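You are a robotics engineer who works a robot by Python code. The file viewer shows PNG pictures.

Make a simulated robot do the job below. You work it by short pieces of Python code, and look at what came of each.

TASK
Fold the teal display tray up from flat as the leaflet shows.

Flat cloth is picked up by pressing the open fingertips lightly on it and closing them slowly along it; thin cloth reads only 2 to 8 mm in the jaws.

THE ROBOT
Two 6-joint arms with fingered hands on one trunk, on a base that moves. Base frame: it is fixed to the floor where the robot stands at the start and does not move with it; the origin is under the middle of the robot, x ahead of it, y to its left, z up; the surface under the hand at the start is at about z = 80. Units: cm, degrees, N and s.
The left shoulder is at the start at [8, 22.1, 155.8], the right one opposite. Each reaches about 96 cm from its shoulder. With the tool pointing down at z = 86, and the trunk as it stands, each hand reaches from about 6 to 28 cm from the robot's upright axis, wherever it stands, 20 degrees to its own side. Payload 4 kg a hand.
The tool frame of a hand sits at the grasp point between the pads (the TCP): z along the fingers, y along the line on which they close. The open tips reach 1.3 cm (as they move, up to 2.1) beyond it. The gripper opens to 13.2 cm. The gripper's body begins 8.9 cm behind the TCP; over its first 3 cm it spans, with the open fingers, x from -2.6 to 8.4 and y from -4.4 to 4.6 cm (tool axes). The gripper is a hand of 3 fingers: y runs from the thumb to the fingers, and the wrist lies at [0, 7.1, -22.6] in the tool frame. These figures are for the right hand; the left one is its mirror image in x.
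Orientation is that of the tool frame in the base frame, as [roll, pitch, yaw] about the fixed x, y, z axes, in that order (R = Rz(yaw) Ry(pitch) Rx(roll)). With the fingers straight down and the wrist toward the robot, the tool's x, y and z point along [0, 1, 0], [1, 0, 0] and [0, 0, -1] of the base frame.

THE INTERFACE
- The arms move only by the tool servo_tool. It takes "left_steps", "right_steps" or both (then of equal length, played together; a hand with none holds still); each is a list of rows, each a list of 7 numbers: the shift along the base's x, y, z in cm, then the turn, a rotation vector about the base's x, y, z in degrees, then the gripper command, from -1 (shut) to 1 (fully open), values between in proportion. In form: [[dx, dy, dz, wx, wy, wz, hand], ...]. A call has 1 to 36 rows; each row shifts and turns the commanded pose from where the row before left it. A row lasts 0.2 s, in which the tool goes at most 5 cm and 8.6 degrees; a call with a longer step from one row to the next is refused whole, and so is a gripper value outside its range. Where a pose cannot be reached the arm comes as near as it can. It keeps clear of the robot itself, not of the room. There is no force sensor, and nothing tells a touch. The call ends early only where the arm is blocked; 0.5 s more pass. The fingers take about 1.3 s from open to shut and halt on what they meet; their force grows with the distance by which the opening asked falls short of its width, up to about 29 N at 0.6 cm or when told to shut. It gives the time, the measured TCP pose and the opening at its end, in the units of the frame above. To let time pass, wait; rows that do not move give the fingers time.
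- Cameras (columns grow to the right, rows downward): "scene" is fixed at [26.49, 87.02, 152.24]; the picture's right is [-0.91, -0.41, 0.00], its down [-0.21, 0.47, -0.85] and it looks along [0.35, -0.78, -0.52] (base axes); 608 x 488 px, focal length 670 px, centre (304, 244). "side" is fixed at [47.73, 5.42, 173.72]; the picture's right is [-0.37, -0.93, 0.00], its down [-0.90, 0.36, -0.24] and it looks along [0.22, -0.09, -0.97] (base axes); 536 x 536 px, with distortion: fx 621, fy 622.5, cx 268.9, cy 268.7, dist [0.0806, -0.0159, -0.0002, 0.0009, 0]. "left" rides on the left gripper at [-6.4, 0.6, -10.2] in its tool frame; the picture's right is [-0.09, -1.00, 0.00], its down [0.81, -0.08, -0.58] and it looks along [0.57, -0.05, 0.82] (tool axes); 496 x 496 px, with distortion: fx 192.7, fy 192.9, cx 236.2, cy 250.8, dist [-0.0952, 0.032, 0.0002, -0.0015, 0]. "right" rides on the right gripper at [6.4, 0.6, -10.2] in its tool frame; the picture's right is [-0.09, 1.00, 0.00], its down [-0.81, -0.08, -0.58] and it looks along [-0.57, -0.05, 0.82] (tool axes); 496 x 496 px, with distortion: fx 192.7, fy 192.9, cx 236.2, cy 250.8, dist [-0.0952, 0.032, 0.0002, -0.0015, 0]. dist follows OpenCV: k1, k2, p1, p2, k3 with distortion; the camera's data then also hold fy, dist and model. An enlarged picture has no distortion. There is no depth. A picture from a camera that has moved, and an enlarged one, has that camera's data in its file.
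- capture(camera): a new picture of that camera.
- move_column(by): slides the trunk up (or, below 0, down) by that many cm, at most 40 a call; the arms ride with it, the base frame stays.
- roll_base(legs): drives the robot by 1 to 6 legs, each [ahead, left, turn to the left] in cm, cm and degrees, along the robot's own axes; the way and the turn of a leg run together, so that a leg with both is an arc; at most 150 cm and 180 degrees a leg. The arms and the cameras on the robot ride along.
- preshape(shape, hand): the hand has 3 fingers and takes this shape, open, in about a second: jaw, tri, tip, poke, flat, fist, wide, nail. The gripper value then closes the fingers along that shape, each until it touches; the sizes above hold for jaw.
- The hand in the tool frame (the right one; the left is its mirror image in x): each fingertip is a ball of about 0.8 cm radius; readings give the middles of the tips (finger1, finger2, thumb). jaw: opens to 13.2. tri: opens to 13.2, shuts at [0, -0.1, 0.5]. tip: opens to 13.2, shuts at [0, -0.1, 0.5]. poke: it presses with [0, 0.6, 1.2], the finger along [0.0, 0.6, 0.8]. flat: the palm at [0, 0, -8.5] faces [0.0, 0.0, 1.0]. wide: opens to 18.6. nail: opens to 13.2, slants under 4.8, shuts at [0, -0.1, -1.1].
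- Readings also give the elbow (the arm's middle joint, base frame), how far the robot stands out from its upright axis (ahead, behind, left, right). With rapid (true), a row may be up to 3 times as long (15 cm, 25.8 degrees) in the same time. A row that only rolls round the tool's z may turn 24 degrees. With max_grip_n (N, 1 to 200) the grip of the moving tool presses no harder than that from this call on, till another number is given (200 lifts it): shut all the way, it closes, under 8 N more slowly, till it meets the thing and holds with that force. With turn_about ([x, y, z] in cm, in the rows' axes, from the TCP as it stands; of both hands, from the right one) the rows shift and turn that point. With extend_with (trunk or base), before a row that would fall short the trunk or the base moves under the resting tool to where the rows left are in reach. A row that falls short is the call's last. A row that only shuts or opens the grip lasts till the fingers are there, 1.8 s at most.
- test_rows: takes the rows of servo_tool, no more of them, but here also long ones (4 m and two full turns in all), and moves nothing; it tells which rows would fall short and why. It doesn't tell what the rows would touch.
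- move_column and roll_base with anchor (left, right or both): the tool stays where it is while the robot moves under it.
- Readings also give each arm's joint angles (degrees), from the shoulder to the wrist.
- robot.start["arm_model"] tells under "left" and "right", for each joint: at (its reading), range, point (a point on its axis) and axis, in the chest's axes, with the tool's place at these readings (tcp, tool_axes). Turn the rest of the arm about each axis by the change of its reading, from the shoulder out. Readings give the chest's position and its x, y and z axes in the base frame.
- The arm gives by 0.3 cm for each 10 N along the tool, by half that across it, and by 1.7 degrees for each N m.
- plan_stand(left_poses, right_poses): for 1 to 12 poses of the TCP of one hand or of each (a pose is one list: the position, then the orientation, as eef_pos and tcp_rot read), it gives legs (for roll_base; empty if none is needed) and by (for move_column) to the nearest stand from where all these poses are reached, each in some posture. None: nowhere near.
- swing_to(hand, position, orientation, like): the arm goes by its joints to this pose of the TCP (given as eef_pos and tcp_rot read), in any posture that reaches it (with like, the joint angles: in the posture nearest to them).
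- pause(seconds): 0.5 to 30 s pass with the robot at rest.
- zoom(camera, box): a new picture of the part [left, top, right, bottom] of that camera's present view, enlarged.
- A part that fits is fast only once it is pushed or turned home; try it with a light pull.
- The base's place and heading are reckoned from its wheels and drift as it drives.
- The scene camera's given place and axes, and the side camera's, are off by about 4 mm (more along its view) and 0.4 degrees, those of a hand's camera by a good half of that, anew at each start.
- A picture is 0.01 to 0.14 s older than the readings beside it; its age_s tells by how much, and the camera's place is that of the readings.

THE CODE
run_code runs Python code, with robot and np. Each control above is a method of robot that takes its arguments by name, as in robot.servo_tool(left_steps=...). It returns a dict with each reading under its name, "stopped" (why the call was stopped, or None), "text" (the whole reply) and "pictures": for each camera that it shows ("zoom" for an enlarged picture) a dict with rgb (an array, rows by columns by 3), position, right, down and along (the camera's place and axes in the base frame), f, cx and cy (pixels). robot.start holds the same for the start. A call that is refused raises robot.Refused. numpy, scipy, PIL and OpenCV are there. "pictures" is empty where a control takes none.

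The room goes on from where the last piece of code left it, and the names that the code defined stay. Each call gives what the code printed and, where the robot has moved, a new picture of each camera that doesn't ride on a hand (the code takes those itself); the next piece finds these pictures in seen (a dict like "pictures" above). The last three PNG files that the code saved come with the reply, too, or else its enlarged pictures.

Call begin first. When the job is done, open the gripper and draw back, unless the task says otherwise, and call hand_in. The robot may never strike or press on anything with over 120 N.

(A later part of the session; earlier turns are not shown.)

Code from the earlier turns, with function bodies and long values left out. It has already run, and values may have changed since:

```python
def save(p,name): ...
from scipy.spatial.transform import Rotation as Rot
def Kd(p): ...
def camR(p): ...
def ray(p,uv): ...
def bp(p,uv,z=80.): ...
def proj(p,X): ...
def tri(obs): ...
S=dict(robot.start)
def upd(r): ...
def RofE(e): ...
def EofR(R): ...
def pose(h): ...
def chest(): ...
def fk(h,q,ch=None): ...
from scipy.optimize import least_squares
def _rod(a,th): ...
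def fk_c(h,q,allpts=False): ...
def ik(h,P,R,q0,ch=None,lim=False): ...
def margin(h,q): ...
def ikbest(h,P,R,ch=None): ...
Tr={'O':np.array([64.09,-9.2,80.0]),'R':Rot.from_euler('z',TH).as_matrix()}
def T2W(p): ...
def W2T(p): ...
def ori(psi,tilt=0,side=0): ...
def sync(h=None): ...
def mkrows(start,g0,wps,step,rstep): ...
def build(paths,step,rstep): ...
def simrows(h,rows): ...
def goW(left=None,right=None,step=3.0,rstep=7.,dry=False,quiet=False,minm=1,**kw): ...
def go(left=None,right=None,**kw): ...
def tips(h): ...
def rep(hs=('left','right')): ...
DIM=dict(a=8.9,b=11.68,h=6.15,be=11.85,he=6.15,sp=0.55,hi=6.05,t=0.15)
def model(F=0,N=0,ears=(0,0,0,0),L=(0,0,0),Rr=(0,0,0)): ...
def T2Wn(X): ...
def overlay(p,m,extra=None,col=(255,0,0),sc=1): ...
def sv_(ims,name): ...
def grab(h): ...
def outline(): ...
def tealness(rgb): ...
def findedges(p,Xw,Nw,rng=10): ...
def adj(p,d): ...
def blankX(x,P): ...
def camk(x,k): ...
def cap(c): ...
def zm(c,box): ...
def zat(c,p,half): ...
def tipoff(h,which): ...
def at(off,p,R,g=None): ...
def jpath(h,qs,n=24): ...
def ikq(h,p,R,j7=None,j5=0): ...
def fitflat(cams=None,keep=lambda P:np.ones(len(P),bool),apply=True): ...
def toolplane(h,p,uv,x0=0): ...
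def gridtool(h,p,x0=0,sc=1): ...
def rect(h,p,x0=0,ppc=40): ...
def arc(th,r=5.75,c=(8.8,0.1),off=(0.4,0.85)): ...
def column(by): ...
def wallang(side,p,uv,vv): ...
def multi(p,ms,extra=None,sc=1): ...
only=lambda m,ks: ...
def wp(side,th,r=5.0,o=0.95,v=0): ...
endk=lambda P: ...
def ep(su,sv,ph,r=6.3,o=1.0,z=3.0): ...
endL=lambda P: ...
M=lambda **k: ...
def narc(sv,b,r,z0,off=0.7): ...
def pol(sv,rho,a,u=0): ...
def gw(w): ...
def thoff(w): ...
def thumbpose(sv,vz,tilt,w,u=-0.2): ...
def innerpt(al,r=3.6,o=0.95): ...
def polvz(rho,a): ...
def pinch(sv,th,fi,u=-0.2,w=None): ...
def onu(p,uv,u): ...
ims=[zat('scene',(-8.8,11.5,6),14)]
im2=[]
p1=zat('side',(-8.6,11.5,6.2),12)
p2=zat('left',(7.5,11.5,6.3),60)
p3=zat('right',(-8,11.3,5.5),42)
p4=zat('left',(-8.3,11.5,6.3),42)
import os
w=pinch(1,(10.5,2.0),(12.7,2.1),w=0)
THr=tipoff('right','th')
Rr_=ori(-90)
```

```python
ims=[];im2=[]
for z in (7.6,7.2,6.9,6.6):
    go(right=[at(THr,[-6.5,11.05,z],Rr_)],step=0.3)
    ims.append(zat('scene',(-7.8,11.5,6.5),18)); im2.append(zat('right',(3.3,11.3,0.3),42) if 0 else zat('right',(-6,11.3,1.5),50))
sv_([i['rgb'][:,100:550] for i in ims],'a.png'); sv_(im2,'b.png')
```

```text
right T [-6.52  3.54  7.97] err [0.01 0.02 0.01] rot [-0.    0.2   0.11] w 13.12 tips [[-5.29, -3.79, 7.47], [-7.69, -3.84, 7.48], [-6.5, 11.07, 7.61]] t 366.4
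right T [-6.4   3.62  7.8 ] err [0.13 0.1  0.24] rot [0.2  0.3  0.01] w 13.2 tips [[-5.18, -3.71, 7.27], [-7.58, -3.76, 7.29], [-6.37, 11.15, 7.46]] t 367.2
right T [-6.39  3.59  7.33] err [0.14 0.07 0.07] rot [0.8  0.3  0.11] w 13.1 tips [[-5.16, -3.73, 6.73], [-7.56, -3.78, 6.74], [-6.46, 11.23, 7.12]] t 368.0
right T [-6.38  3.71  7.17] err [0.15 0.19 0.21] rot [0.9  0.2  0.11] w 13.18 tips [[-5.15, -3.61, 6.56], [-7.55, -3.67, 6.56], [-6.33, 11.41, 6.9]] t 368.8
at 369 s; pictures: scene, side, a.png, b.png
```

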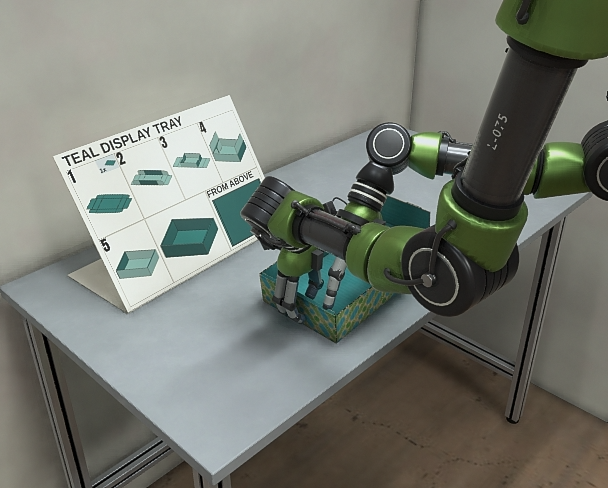

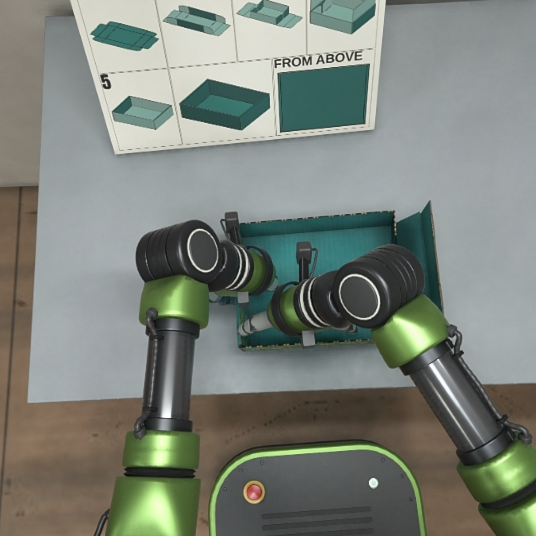

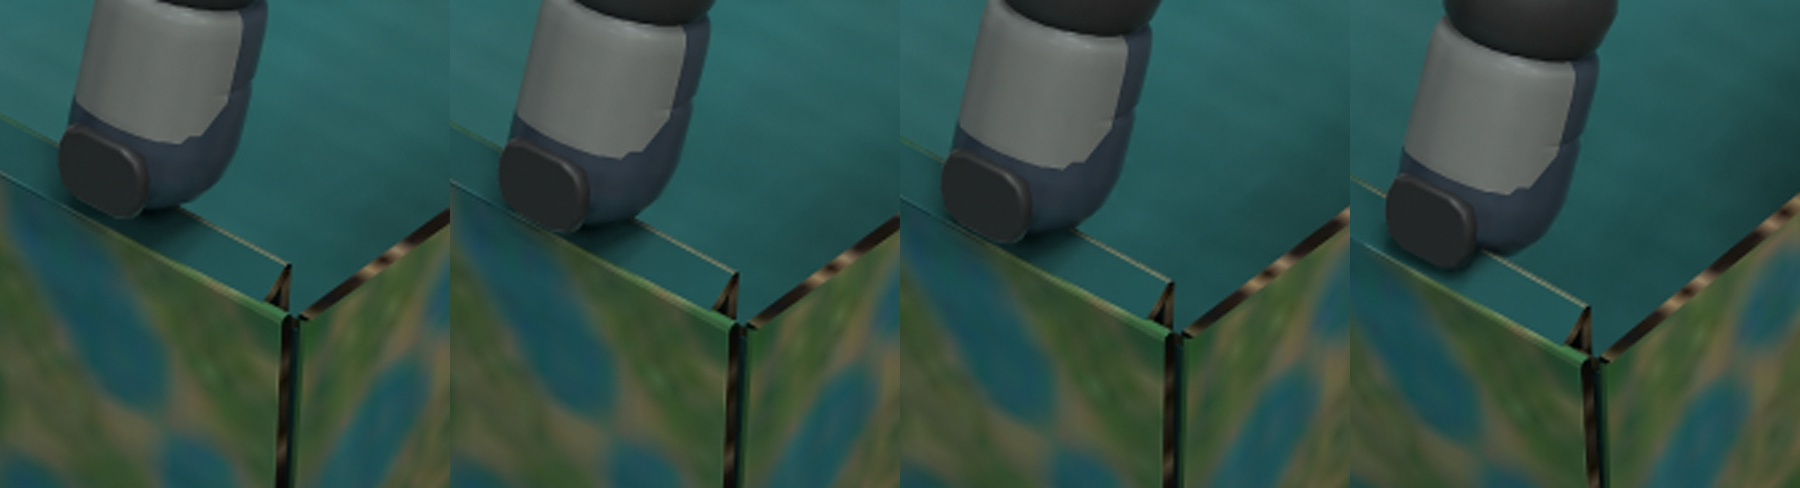

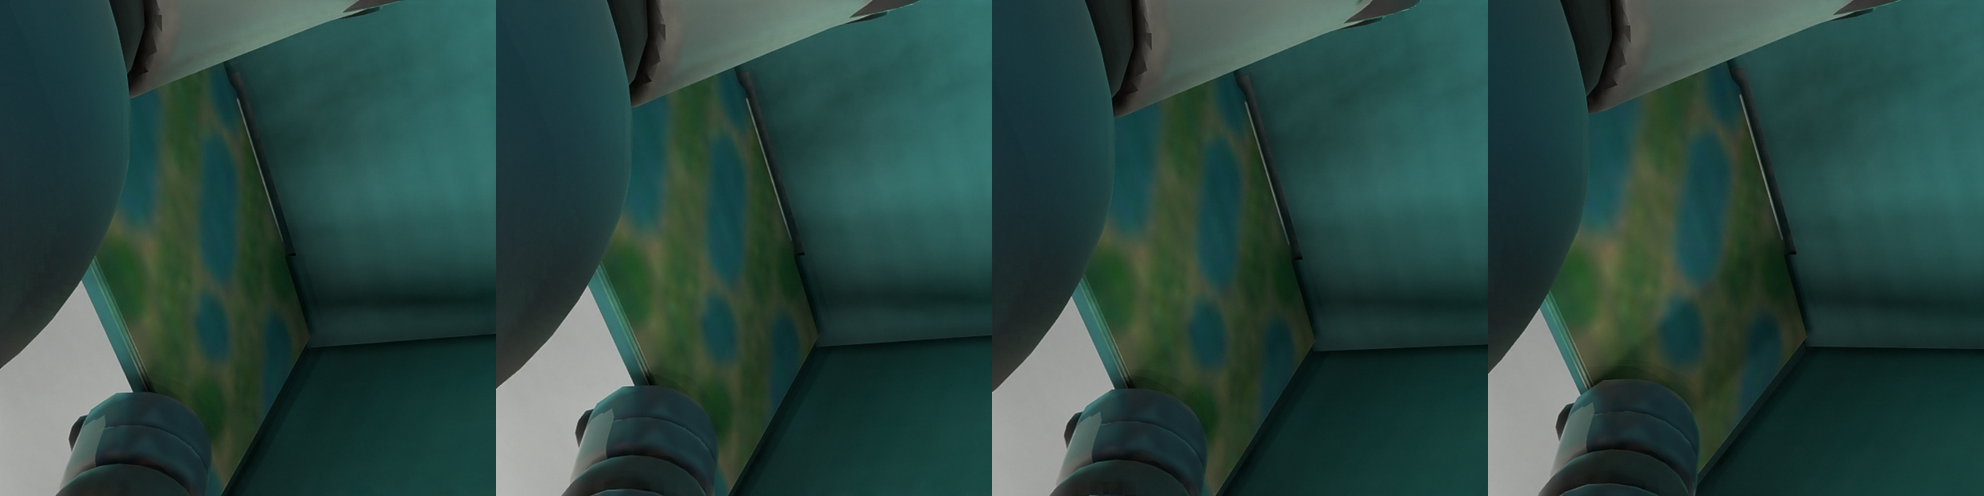

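```python
go(right=[at(THr,[-6.5,10.9,8.5],Rr_)],step=0.4)
go(right=[at(THr,[-6,3,10],Rr_),([0,-4,11],Rr_,gw(5))],step=2); go(right=[(None,None)]*6)
rep()
ML=lambda: M(L=(90,47,133),Rr=(56,18,18))
sv_([overlay(zat('scene',(-3,3,3),85),ML()),overlay(zat('side',(0,0,3),110),ML())],'a.png')
```

```text
right T [-6.47  3.37  8.88] err [ 0.06 -0.    0.02] rot [-0.1   0.1   0.11] w 13.14 tips [[-5.23, -3.96, 8.4], [-7.63, -4.01, 8.4], [-6.46, 10.78, 8.43]] t 370.2
right T [ 0.13 -3.9  10.83] err [ 0.13  0.1  -0.17] rot [-0.1   0.2   0.11] w 5.41 tips [[1.43, -7.51, 10.18], [-1.07, -7.38, 10.22], [0.14, -0.3, 10.42]] t 372.5
right T [ 0.08 -3.92 10.83] err [ 0.08  0.08 -0.17] rot [-0.1   0.2   0.11] w 5.04 tips [[1.28, -7.25, 10.28], [-1.08, -7.17, 10.29], [0.06, -0.5, 10.48]] t 373.8
left T [ 0.04 11.42  2.44] err [ 0.24 -0.2  -0.05] rot [ 0.1  -0.3  -0.19] w 0.49 tips [[1.28, 12.17, 2.01], [-1.22, 12.25, 2.0], [0.03, 10.36, 2.11]] t 373.8
right T [ 0.08 -3.92 10.83] err [ 0.08  0.08 -0.17] rot [-0.1   0.2   0.11] w 5.04 tips [[1.28, -7.25, 10.28], [-1.08, -7.17, 10.29], [0.06, -0.5, 10.48]] t 373.8
at 374 s; pictures: scene, side, a.png
```

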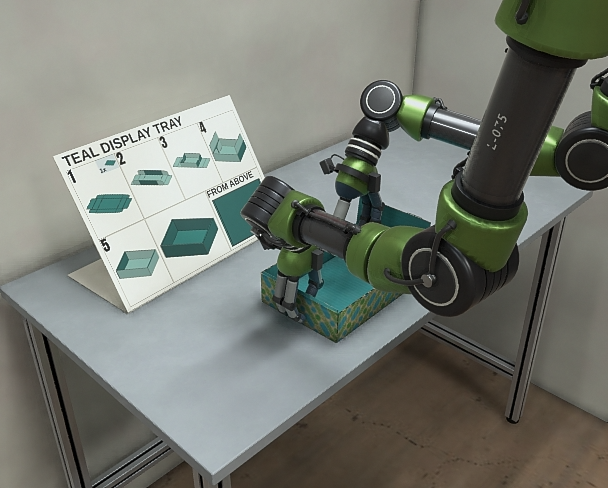

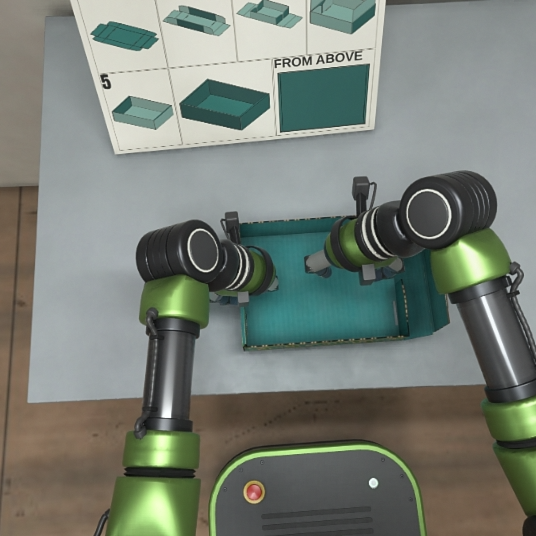

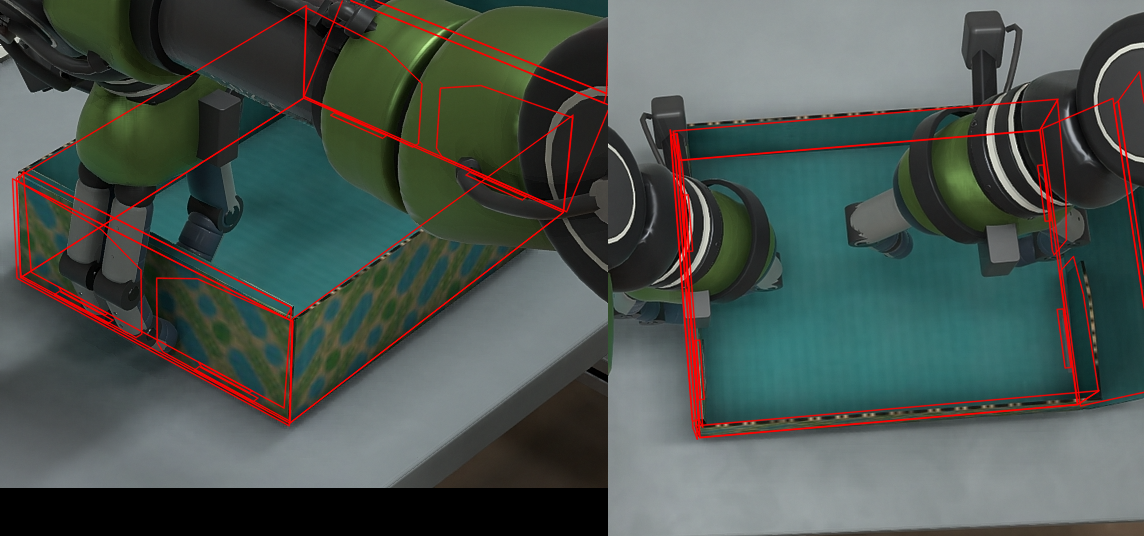

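```python
go(right=[([0,-4.2,2.4],None)]); go(right=[([0,-4.2,1.1],None)],step=0.5)
def fitslots():
    p=zat('side',(-4.7,-11.4,0),22); return p
pA=zat('side',(-8.8,11.6,5),20); pB=zat('side',(-7,-11.6,3),25)
sv_([overlay(pA,ML()),pA,overlay(pB,ML()),pB],'a.png')
```

```text
right T [ 0.15 -4.17  2.3 ] err [ 0.15  0.03 -0.1 ] rot [-0.2   0.2   0.11] w 5.04 tips [[1.34, -7.51, 1.75], [-1.02, -7.42, 1.76], [0.12, -0.75, 1.94]] t 374.9
right T [-0.03 -4.21  1.57] err [-0.03 -0.01  0.47] rot [-0.2   0.2   0.11] w 5.12 tips [[1.17, -7.55, 1.02], [-1.18, -7.52, 1.04], [-0.05, -0.79, 1.21]] t 375.8
at 376 s; pictures: scene, side
```

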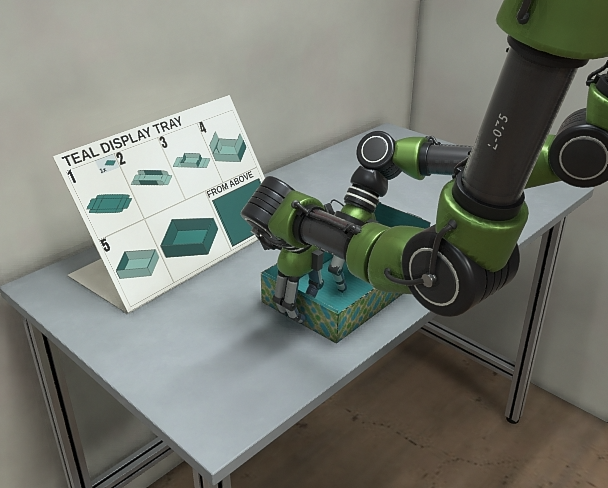

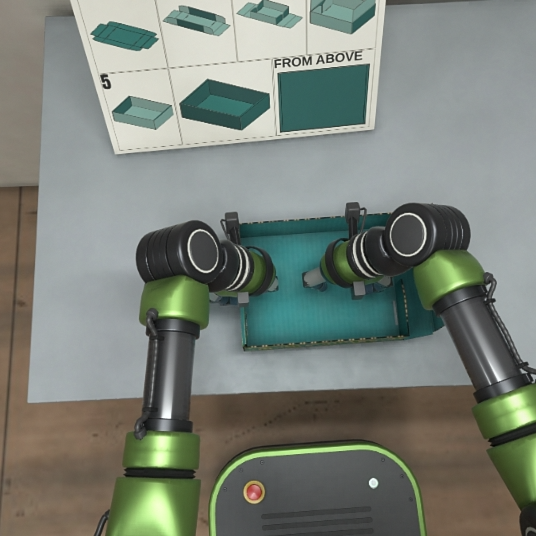

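View /workdir/runs/start0/a.png

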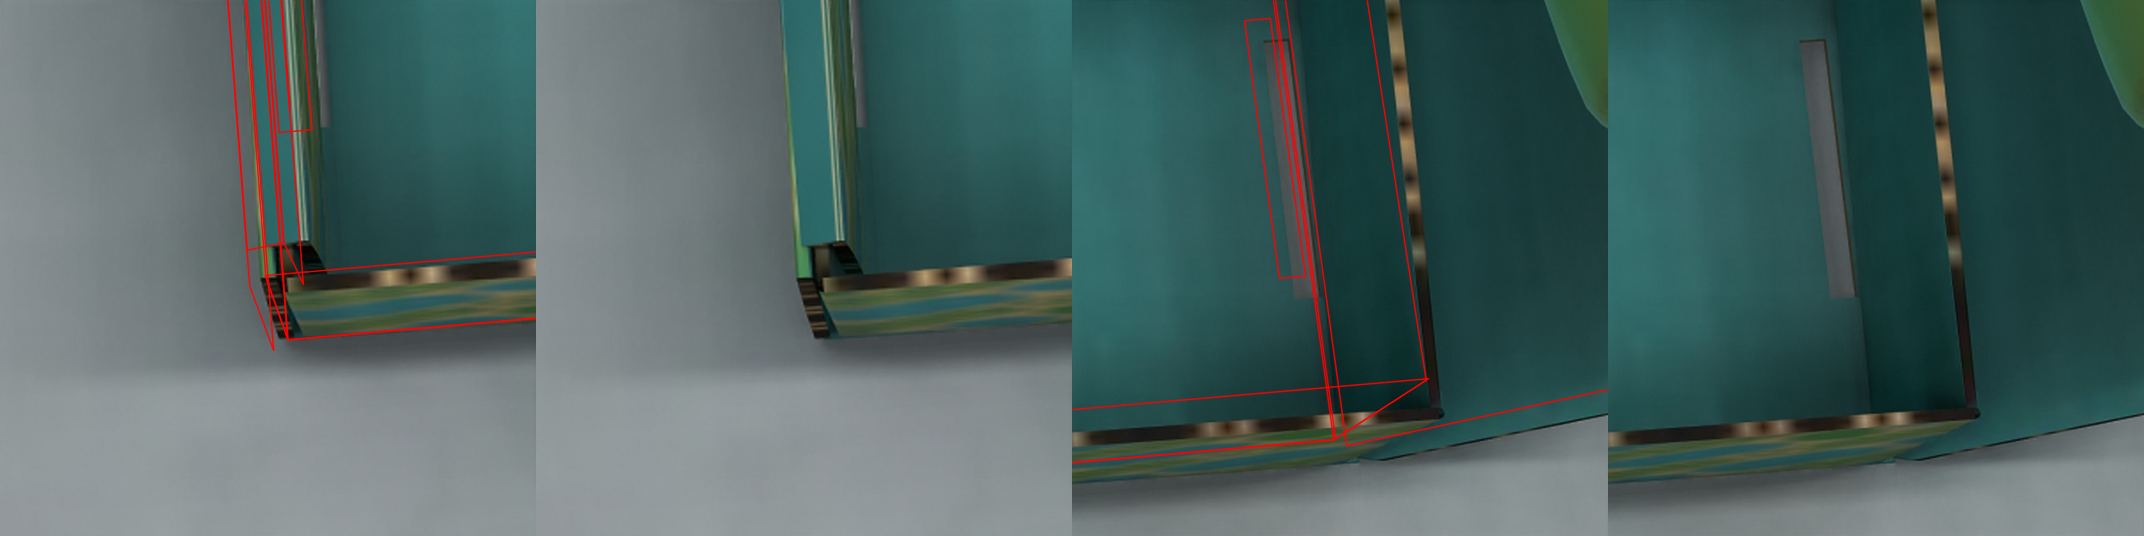

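```python
def refit(pairs):
    "pairs: (cam, uv, tray point)"
    def res(y):
        Rz=Rot.from_euler('z',y[2],degrees=True).as_matrix()
        return np.concatenate([proj(p,Tr['O']+Tr['R']@(np.array([y[0],y[1],0])+Rz@np.array(X,float)))[0]-uv for p,uv,X in pairs])
    o=least_squares(res,np.zeros(3)); y=o.x; print('refit',y,'res',o.fun)
    Tr['O']=T2W([y[0],y[1],0]); Tr['R']=Tr['R']@Rot.from_euler('z',y[2],degrees=True).as_matrix()
refit([(pA,(330,127),(-6.57,11.23,0.12)),(pB,(192,41),(-2.86,-11.23,0.12)),(pB,(222,298),(-6.57,-11.23,0.12))])
DIM.update(sp=0.47,he=6.2,t=0.07)
ims=[zat('scene',(-8.8,11.5,6),14)]; im2=[zat('side',(-8.6,11.5,6.2),12)]
for al,f in [(250,(12.75,3.2)),(232,(12.75,3.9)),(215,(12.75,4.2)),(195,(12.75,4.6))]:
    w=pinch(1,innerpt(al,r=4.0),f); go(left=[w,w,w],step=0.4,rstep=4,max_grip_n=200)
    ims.append(zat('scene',(-8.8,11.5,6),14)); im2.append(zat('side',(-8.6,11.5,6.2),12))
sv_([i['rgb'][80:400,170:470] for i in ims],'a.png'); sv_([i['rgb'][150:450,170:470] for i in im2],'b.png')
```

```text
refit [-0.15 -0.29 -0.81] res [-1.03  0.06 -0.12 -0.71  1.41  0.55]
left T [ 0.03 11.11  3.27] err [ 0.23  0.2  -0.23] rot [ 0.15 -0.4  -0.08] w 1.65 tips [[1.26, 12.47, 2.99], [-1.18, 12.48, 3.02], [0.02, 10.48, 3.44]] t 377.6
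left T [-0.04 10.49  4.05] err [ 0.16  0.02 -0.27] rot [ 0.13 -0.3  -0.08] w 2.71 tips [[1.16, 12.53, 3.65], [-1.18, 12.47, 3.69], [-0.03, 8.99, 3.9]] t 379.4
left T [ 0.01 10.06  4.88] err [ 0.21 -0.19 -0.15] rot [ 0.2  -0.5  -0.08] w 3.54 tips [[1.24, 12.57, 4.04], [-1.14, 12.57, 4.14], [-0.0, 8.13, 4.92]] t 381.2
left T [-0.01 10.21  5.84] err [ 0.19  0.   -0.1 ] rot [ 0.12 -0.2   0.02] w 4.18 tips [[1.18, 12.88, 4.37], [-1.2, 12.78, 4.3], [0.06, 7.25, 6.41]] t 382.5
at 382 s; pictures: scene, side, a.png, b.png
```

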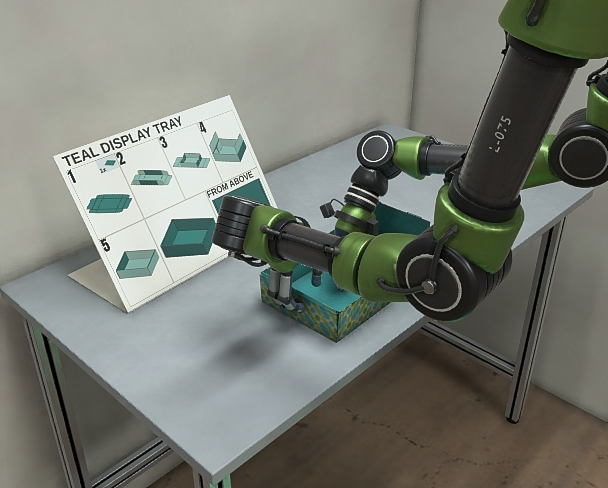

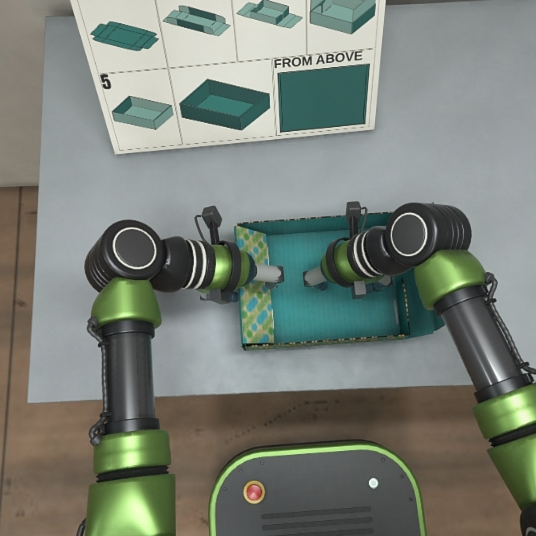

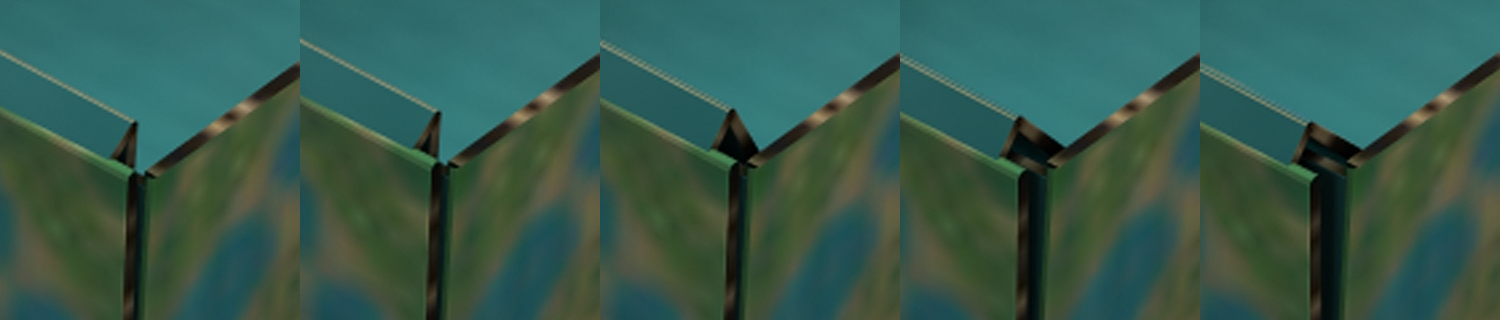

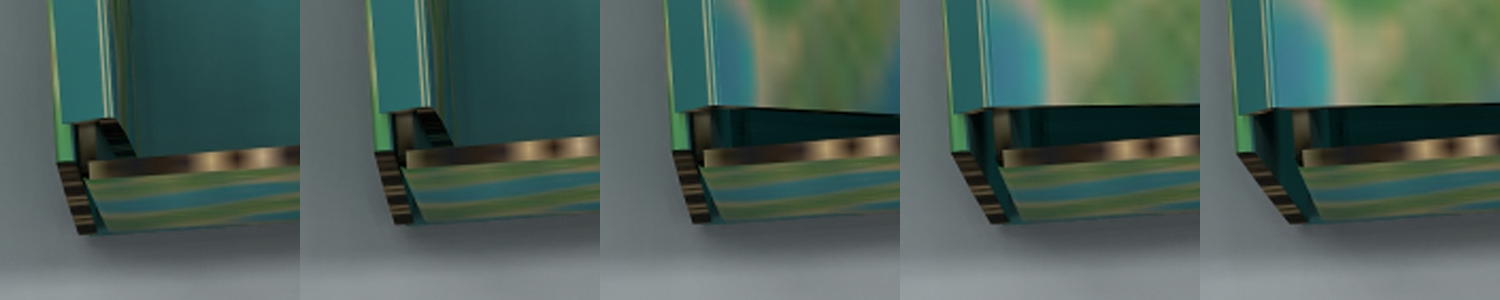

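```python
go(left=[pinch(1,(8.2,8.2),(14.0,5.3),w=4.7),pinch(1,(9.5,9.5),(15.5,6.5),w=4.7),pinch(1,(12,11),(18,8),w=4.7)],step=0.5)
go(left=[([-0.2,22,11],ori(90,0),gw(4.7))]); go(left=[(None,None,1.0)]*8)
pS=zat('scene',(-8.8,12,5),35); pD=zat('side',(-6,11,5),40); pL=cap('left')
sv_([pS,pD,pL],'a.png')
```

```text
left T [-0.08 15.14  9.76] err [ 0.12 -0.09 -0.12] rot [ 0.27 -0.5   0.22] w 4.75 tips [[1.04, 17.73, 7.9], [-1.25, 17.66, 7.92], [-0.07, 12.0, 10.78]] t 385.8
left T [ 0.07 21.96 10.91] err [ 0.27 -0.04 -0.09] rot [ 0.1  -0.5  -0.08] w 4.75 tips [[1.19, 25.11, 10.39], [-1.09, 25.03, 10.38], [0.08, 18.69, 10.42]] t 387.2
left T [ 0.09 21.91 10.86] err [ 0.29 -0.09 -0.14] rot [ 0.1  -0.5  -0.08] w 13.19 tips [[1.23, 29.34, 10.39], [-1.09, 29.36, 10.32], [0.13, 14.43, 10.25]] t 389.9
at 390 s; pictures: scene, side, a.png
```

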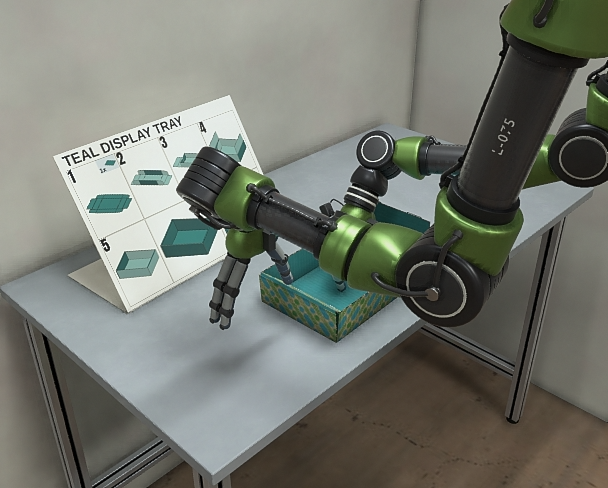

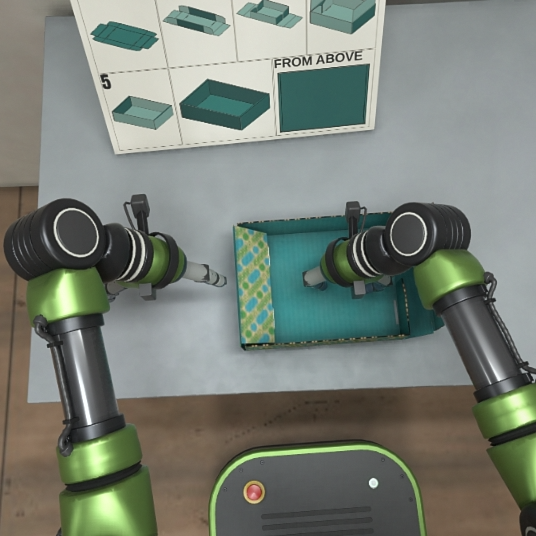

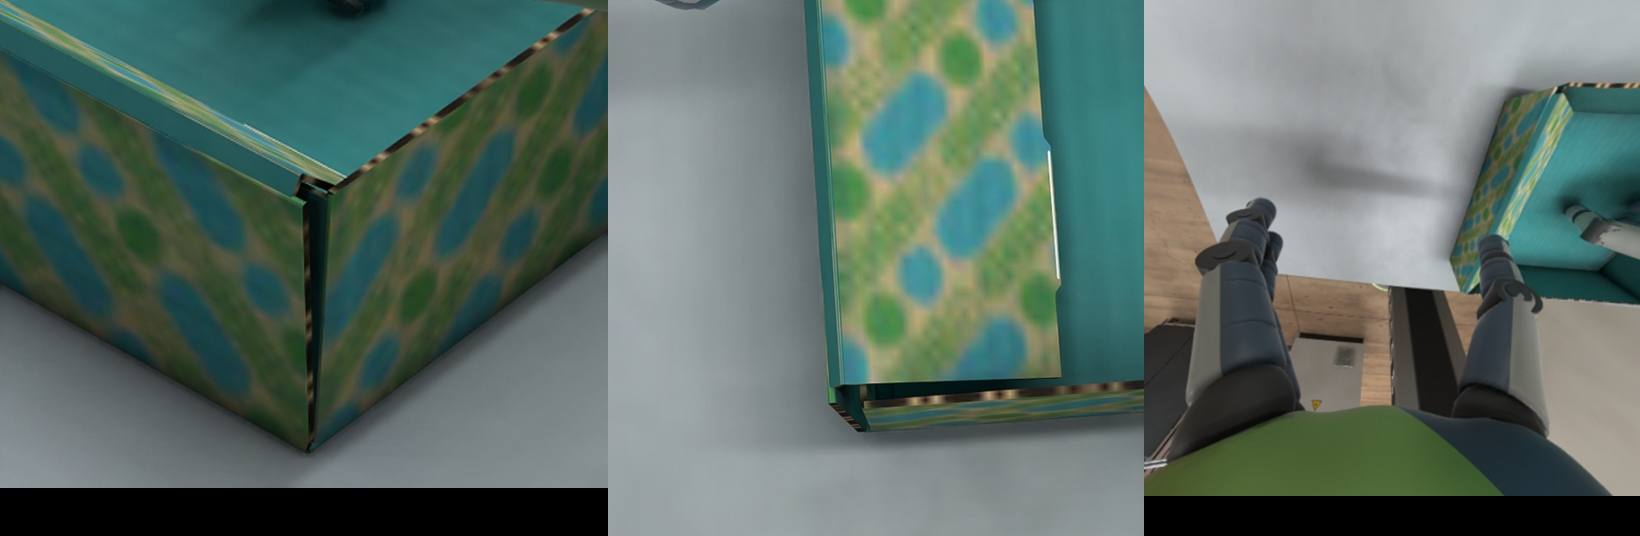

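```python
ps=zat('scene',(-8.7,11.8,6.3),7); pf=zat('scene',(8.7,11.8,6.3),7); pd=zat('side',(-8.7,11.8,6.3),7); pl=zat('left',(8.7,11.8,6.3),20)
print(ps['f'],pd['f'],pl['f'])
sv_([ps,pd],'a.png'); sv_([pf,pl],'b.png')
```

```text
10726.2 10018.8 2215.6
at 390 s; pictures: a.png, b.png
```

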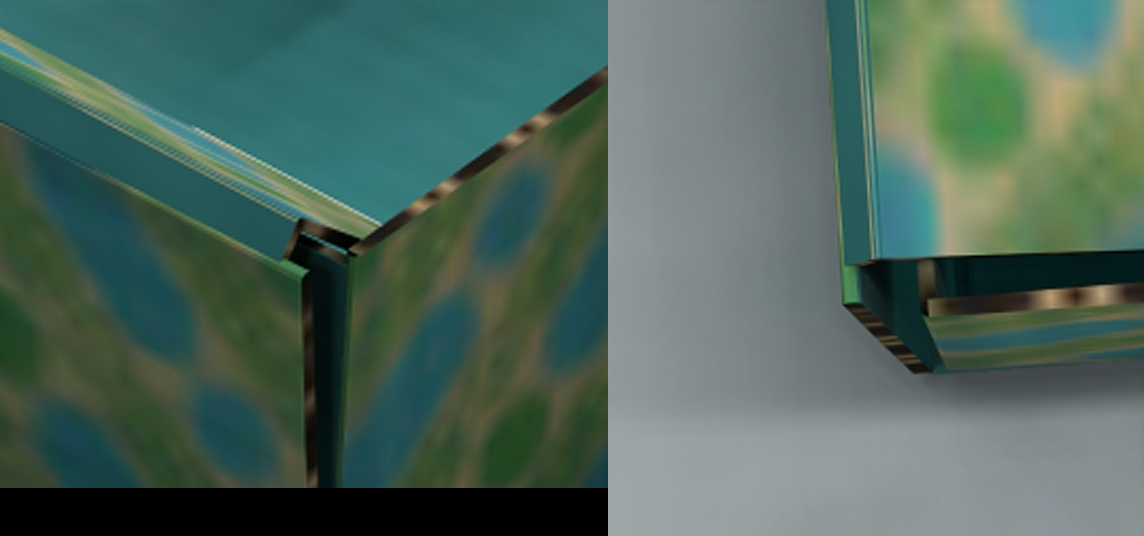

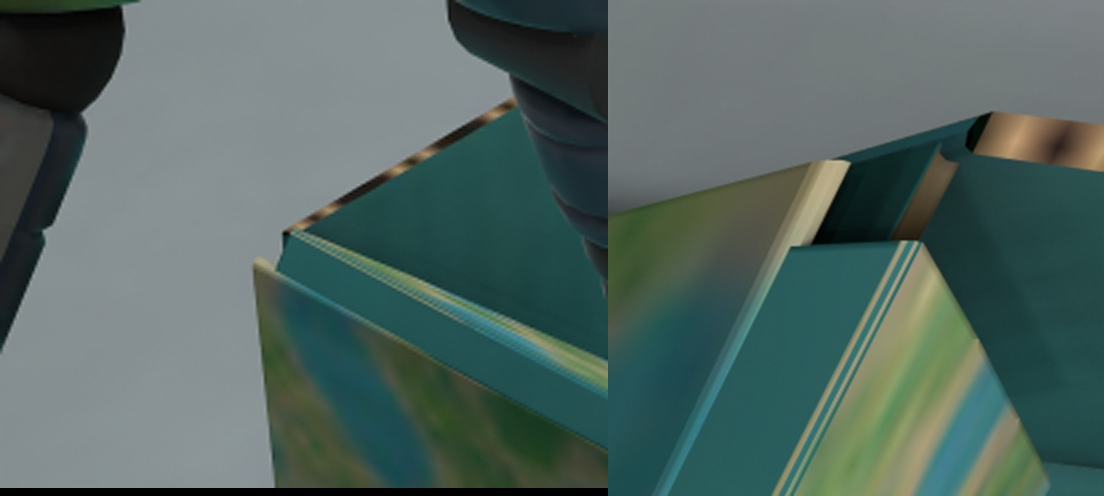

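```python
THo=np.array([0,-7.5,0.4]); Rl_=ori(90)
def tp_(vz,sv=1,u=-0.2): return at(THo,[u,sv*vz[0],vz[1]],ori(90*sv))
go(left=[tp_((12.6,8.6)),tp_((12.55,7.8))],step=0.8)
ims=[];im2=[]
for vz in [(12.4,7.35),(11.95,7.25),(11.7,6.95),(11.55,6.6),(11.45,6.25)]:
    go(left=[tp_(vz)],step=0.2); print(S['left_fingertips'][2])
    ims.append(zat('scene',(-8.7,11.8,6.3),19)); im2.append(zat('left',(0,11.6,6.5),60))
sv_([i['rgb'][80:400,150:450] for i in ims],'a.png'); sv_([i['rgb'][60:440,60:440] for i in im2],'b.png')
```

```text
left T [-0.09 19.97  8.07] err [ 0.11 -0.08 -0.13] rot [ 0.1  -0.5  -0.08] w 13.19 tips [[1.06, 27.4, 7.6], [-1.26, 27.41, 7.53], [-0.04, 12.48, 7.46]] t 392.0
left T [ 0.16 19.85  7.72] err [ 0.36 -0.05 -0.03] rot [-0.2  -0.5  -0.08] w 13.19 tips [[1.31, 27.28, 7.21], [-1.01, 27.29, 7.14], [0.17, 12.22, 7.3]] t 393.2
[-0.02, -7.63, 0.44]
left T [ 0.18 19.47  7.63] err [ 0.38  0.02 -0.02] rot [-0.3  -0.5  -0.08] w 13.15 tips [[1.32, 26.89, 7.11], [-1.0, 26.91, 7.04], [0.17, 11.92, 7.24]] t 394.3
[0.0, -7.55, 0.43]
left T [ 0.02 19.25  7.62] err [0.22 0.05 0.27] rot [-0.7  -0.6   0.02] w 13.16 tips [[1.15, 26.67, 7.05], [-1.17, 26.68, 6.97], [0.02, 11.82, 7.34]] t 395.0
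[0.0, -7.43, 0.37]
left T [ 0.11 19.25  7.44] err [0.31 0.2  0.44] rot [-1.2  -0.7  -0.29] w 13.2 tips [[1.28, 26.66, 6.8], [-1.03, 26.68, 6.73], [0.08, 11.84, 7.14]] t 395.7
[0.0, -7.4, 0.45]
left T [ 0.21 19.14  7.22] err [0.41 0.19 0.57] rot [-1.8  -0.8  -0.19] w 13.16 tips [[1.37, 26.55, 6.51], [-0.95, 26.56, 6.43], [0.22, 11.58, 7.06]] t 396.7
[-0.03, -7.55, 0.39]
at 397 s; pictures: scene, side, a.png, b.png
```

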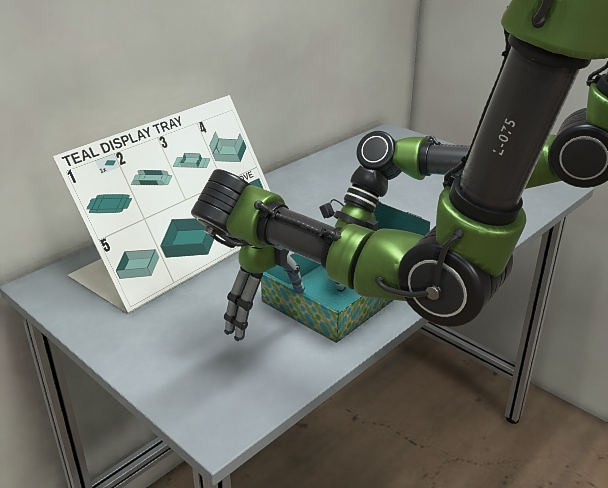

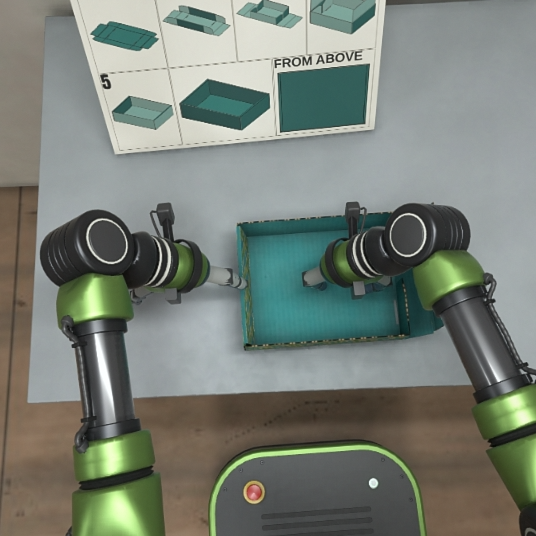

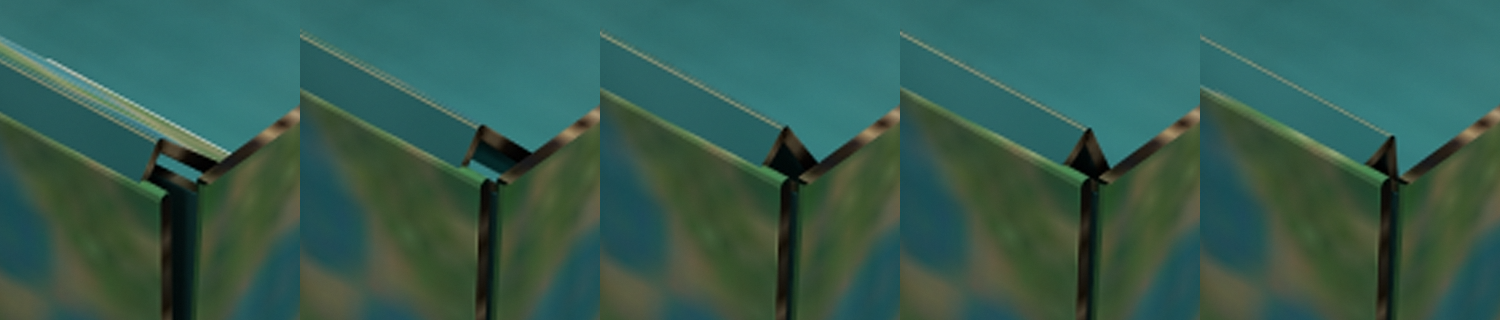

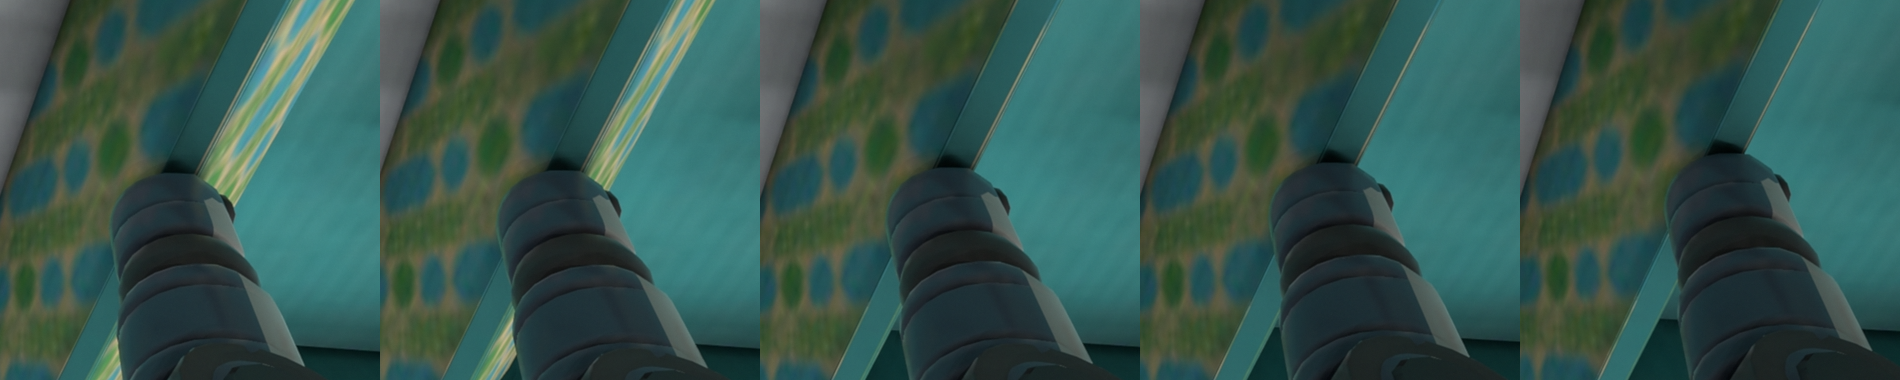

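```python
ims=[];im2=[];im3=[]
for vz in [(11.38,6.0),(11.3,5.75),(11.25,5.5)]:
    go(left=[tp_(vz)],step=0.15); print(S['left_fingertips'][2])
    ims.append(zat('scene',(-8.7,11.8,6.3),19)); im2.append(zat('right',(3,11,0.3),42)); im3.append(zat('side',(-6,11.3,3),22))
sv_([i['rgb'][80:400,150:450] for i in ims],'a.png'); sv_(im2,'b.png'); sv_(im3,'c.png')
```

```text
left T [ 0.18 19.09  7.06] err [0.38 0.21 0.66] rot [-2.2  -0.8  -0.19] w 13.17 tips [[1.34, 26.49, 6.3], [-0.97, 26.51, 6.21], [0.14, 11.38, 6.93]] t 397.4
[0.02, -7.7, 0.42]
left T [ 0.16 18.94  7.11] err [0.36 0.14 0.96] rot [-2.8  -0.89 -0.3 ] w 13.01 tips [[1.34, 26.33, 6.27], [-0.98, 26.35, 6.19], [0.12, 11.45, 7.15]] t 398.3
[0.0, -7.48, 0.32]
left T [ 0.11 19.07  7.14] err [0.31 0.32 1.24] rot [-3.3  -1.19 -0.41] w 13.23 tips [[1.31, 26.45, 6.24], [-1.01, 26.47, 6.14], [0.04, 11.46, 7.05]] t 399.2
[0.03, -7.59, 0.52]
at 399 s; pictures: scene, side, a.png, b.png, c.png
```

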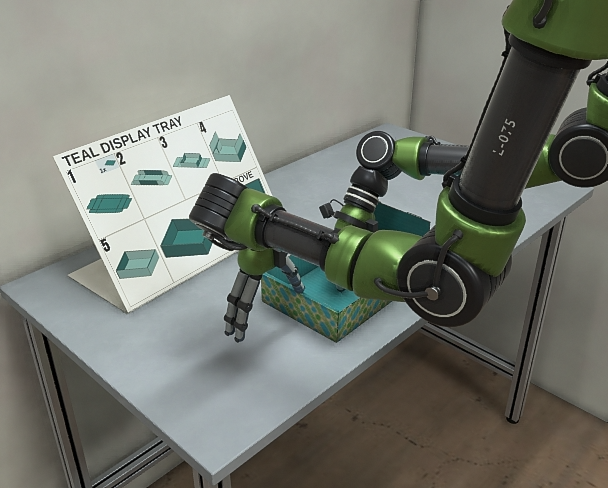

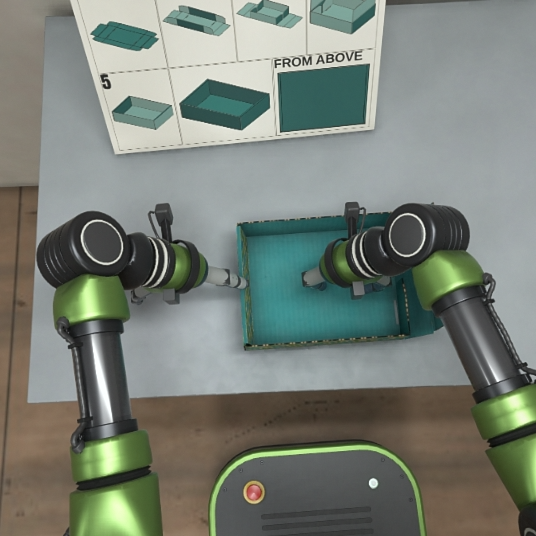

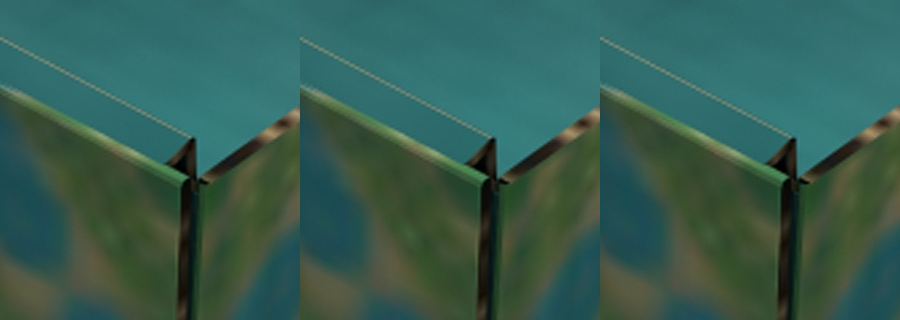

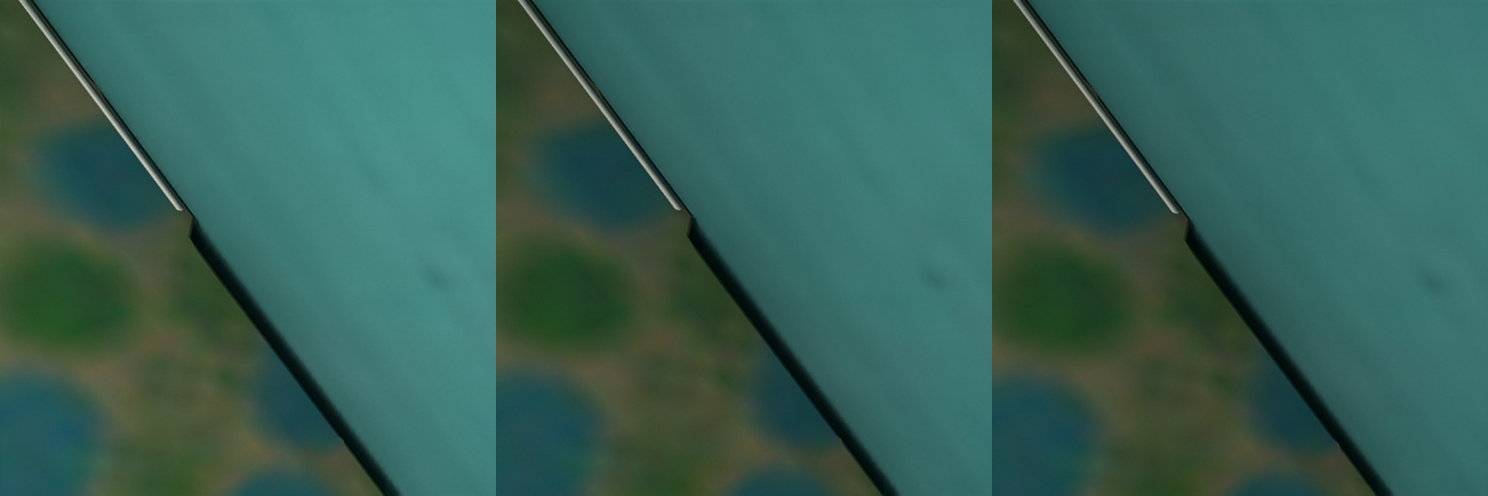

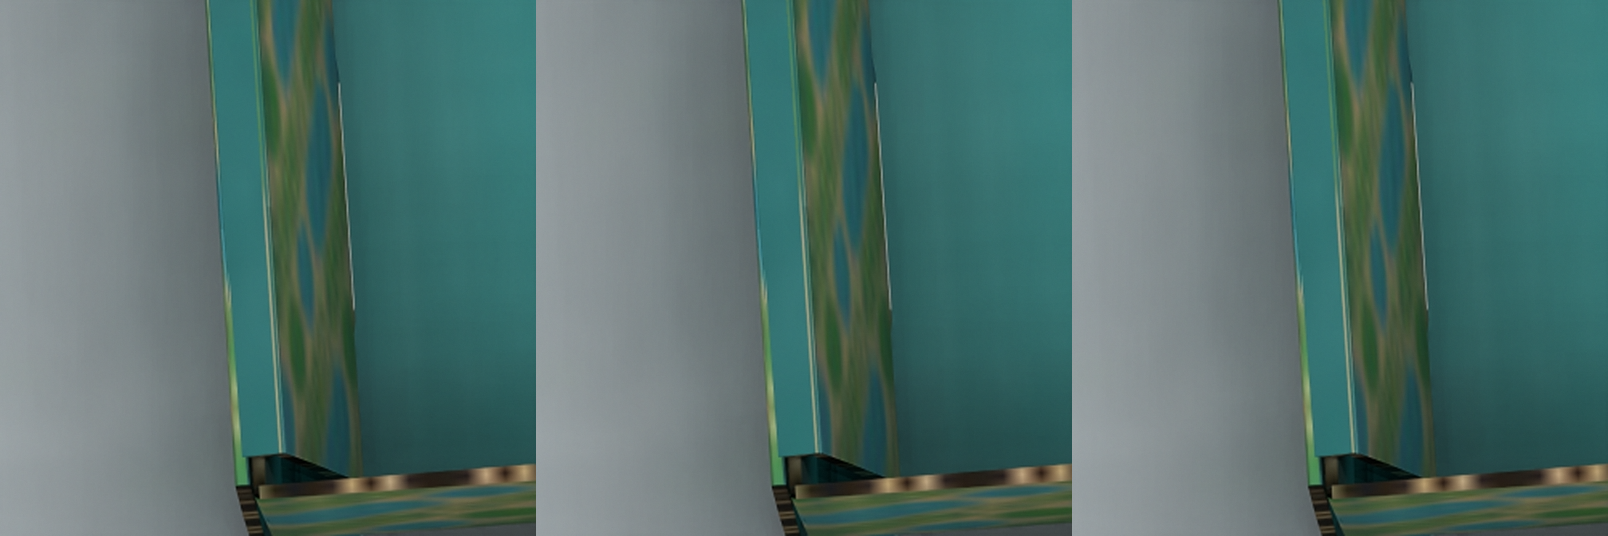

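```python
go(left=[tp_((11.42,6.2))],step=0.2)
go(right=[([0,-4.2,3.0],None)],step=0.7); go(right=[([-2,-2.5,3.0],None),([-4.5,-1.0,3.0],ori(-90))],step=1); go(right=[(None,None,1.0)]*8)
THr=tipoff('right','th')
go(right=[at(THr,[-4.5,8.8,1.8],Rr_)],step=0.8); rep()
sv_([zat('scene',(-6,11,5),40),zat('side',(-4,10,3),40),zat('right',(0,11,1),120)],'a.png')
```

```text
left T [ 0.13 19.    7.16] err [0.33 0.08 0.56] rot [-2.1  -0.7  -0.09] w 13.05 tips [[1.28, 26.41, 6.41], [-1.04, 26.42, 6.33], [0.16, 11.51, 7.05]] t 400.3
right T [ 0.05 -4.11  2.86] err [ 0.05  0.09 -0.14] rot [-0.1   0.1   0.11] w 5.05 tips [[1.31, -7.31, 2.37], [-1.14, -7.42, 2.39], [-0.01, -0.71, 2.42]] t 401.5
right T [-4.62 -0.88  2.96] err [-0.12  0.12 -0.04] rot [0.1  0.4  0.12] w 5.04 tips [[-3.41, -4.09, 2.45], [-5.86, -4.17, 2.49], [-4.64, 2.53, 2.53]] t 403.6
right T [-4.44 -0.9   2.98] err [ 0.06  0.1  -0.02] rot [0.1  0.4  0.12] w 13.11 tips [[-3.21, -8.26, 2.49], [-5.66, -8.32, 2.57], [-4.45, 6.61, 2.51]] t 406.0
right T [-4.6   1.4   2.23] err [-0.1   0.1  -0.05] rot [0.1  0.4  0.12] w 13.11 tips [[-3.38, -5.97, 1.74], [-5.83, -6.02, 1.82], [-4.62, 8.9, 1.76]] t 407.4
left T [ 0.22 18.91  7.14] err [ 0.42 -0.01  0.54] rot [-1.9  -0.7  -0.09] w 13.14 tips [[1.37, 26.32, 6.41], [-0.95, 26.33, 6.34], [0.19, 11.38, 6.97]] t 407.4
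right T [-4.6   1.4   2.23] err [-0.1   0.1  -0.05] rot [0.1  0.4  0.12] w 13.11 tips [[-3.38, -5.97, 1.74], [-5.83, -6.02, 1.82], [-4.62, 8.9, 1.76]] t 407.4
at 407 s; pictures: scene, side, a.png
```

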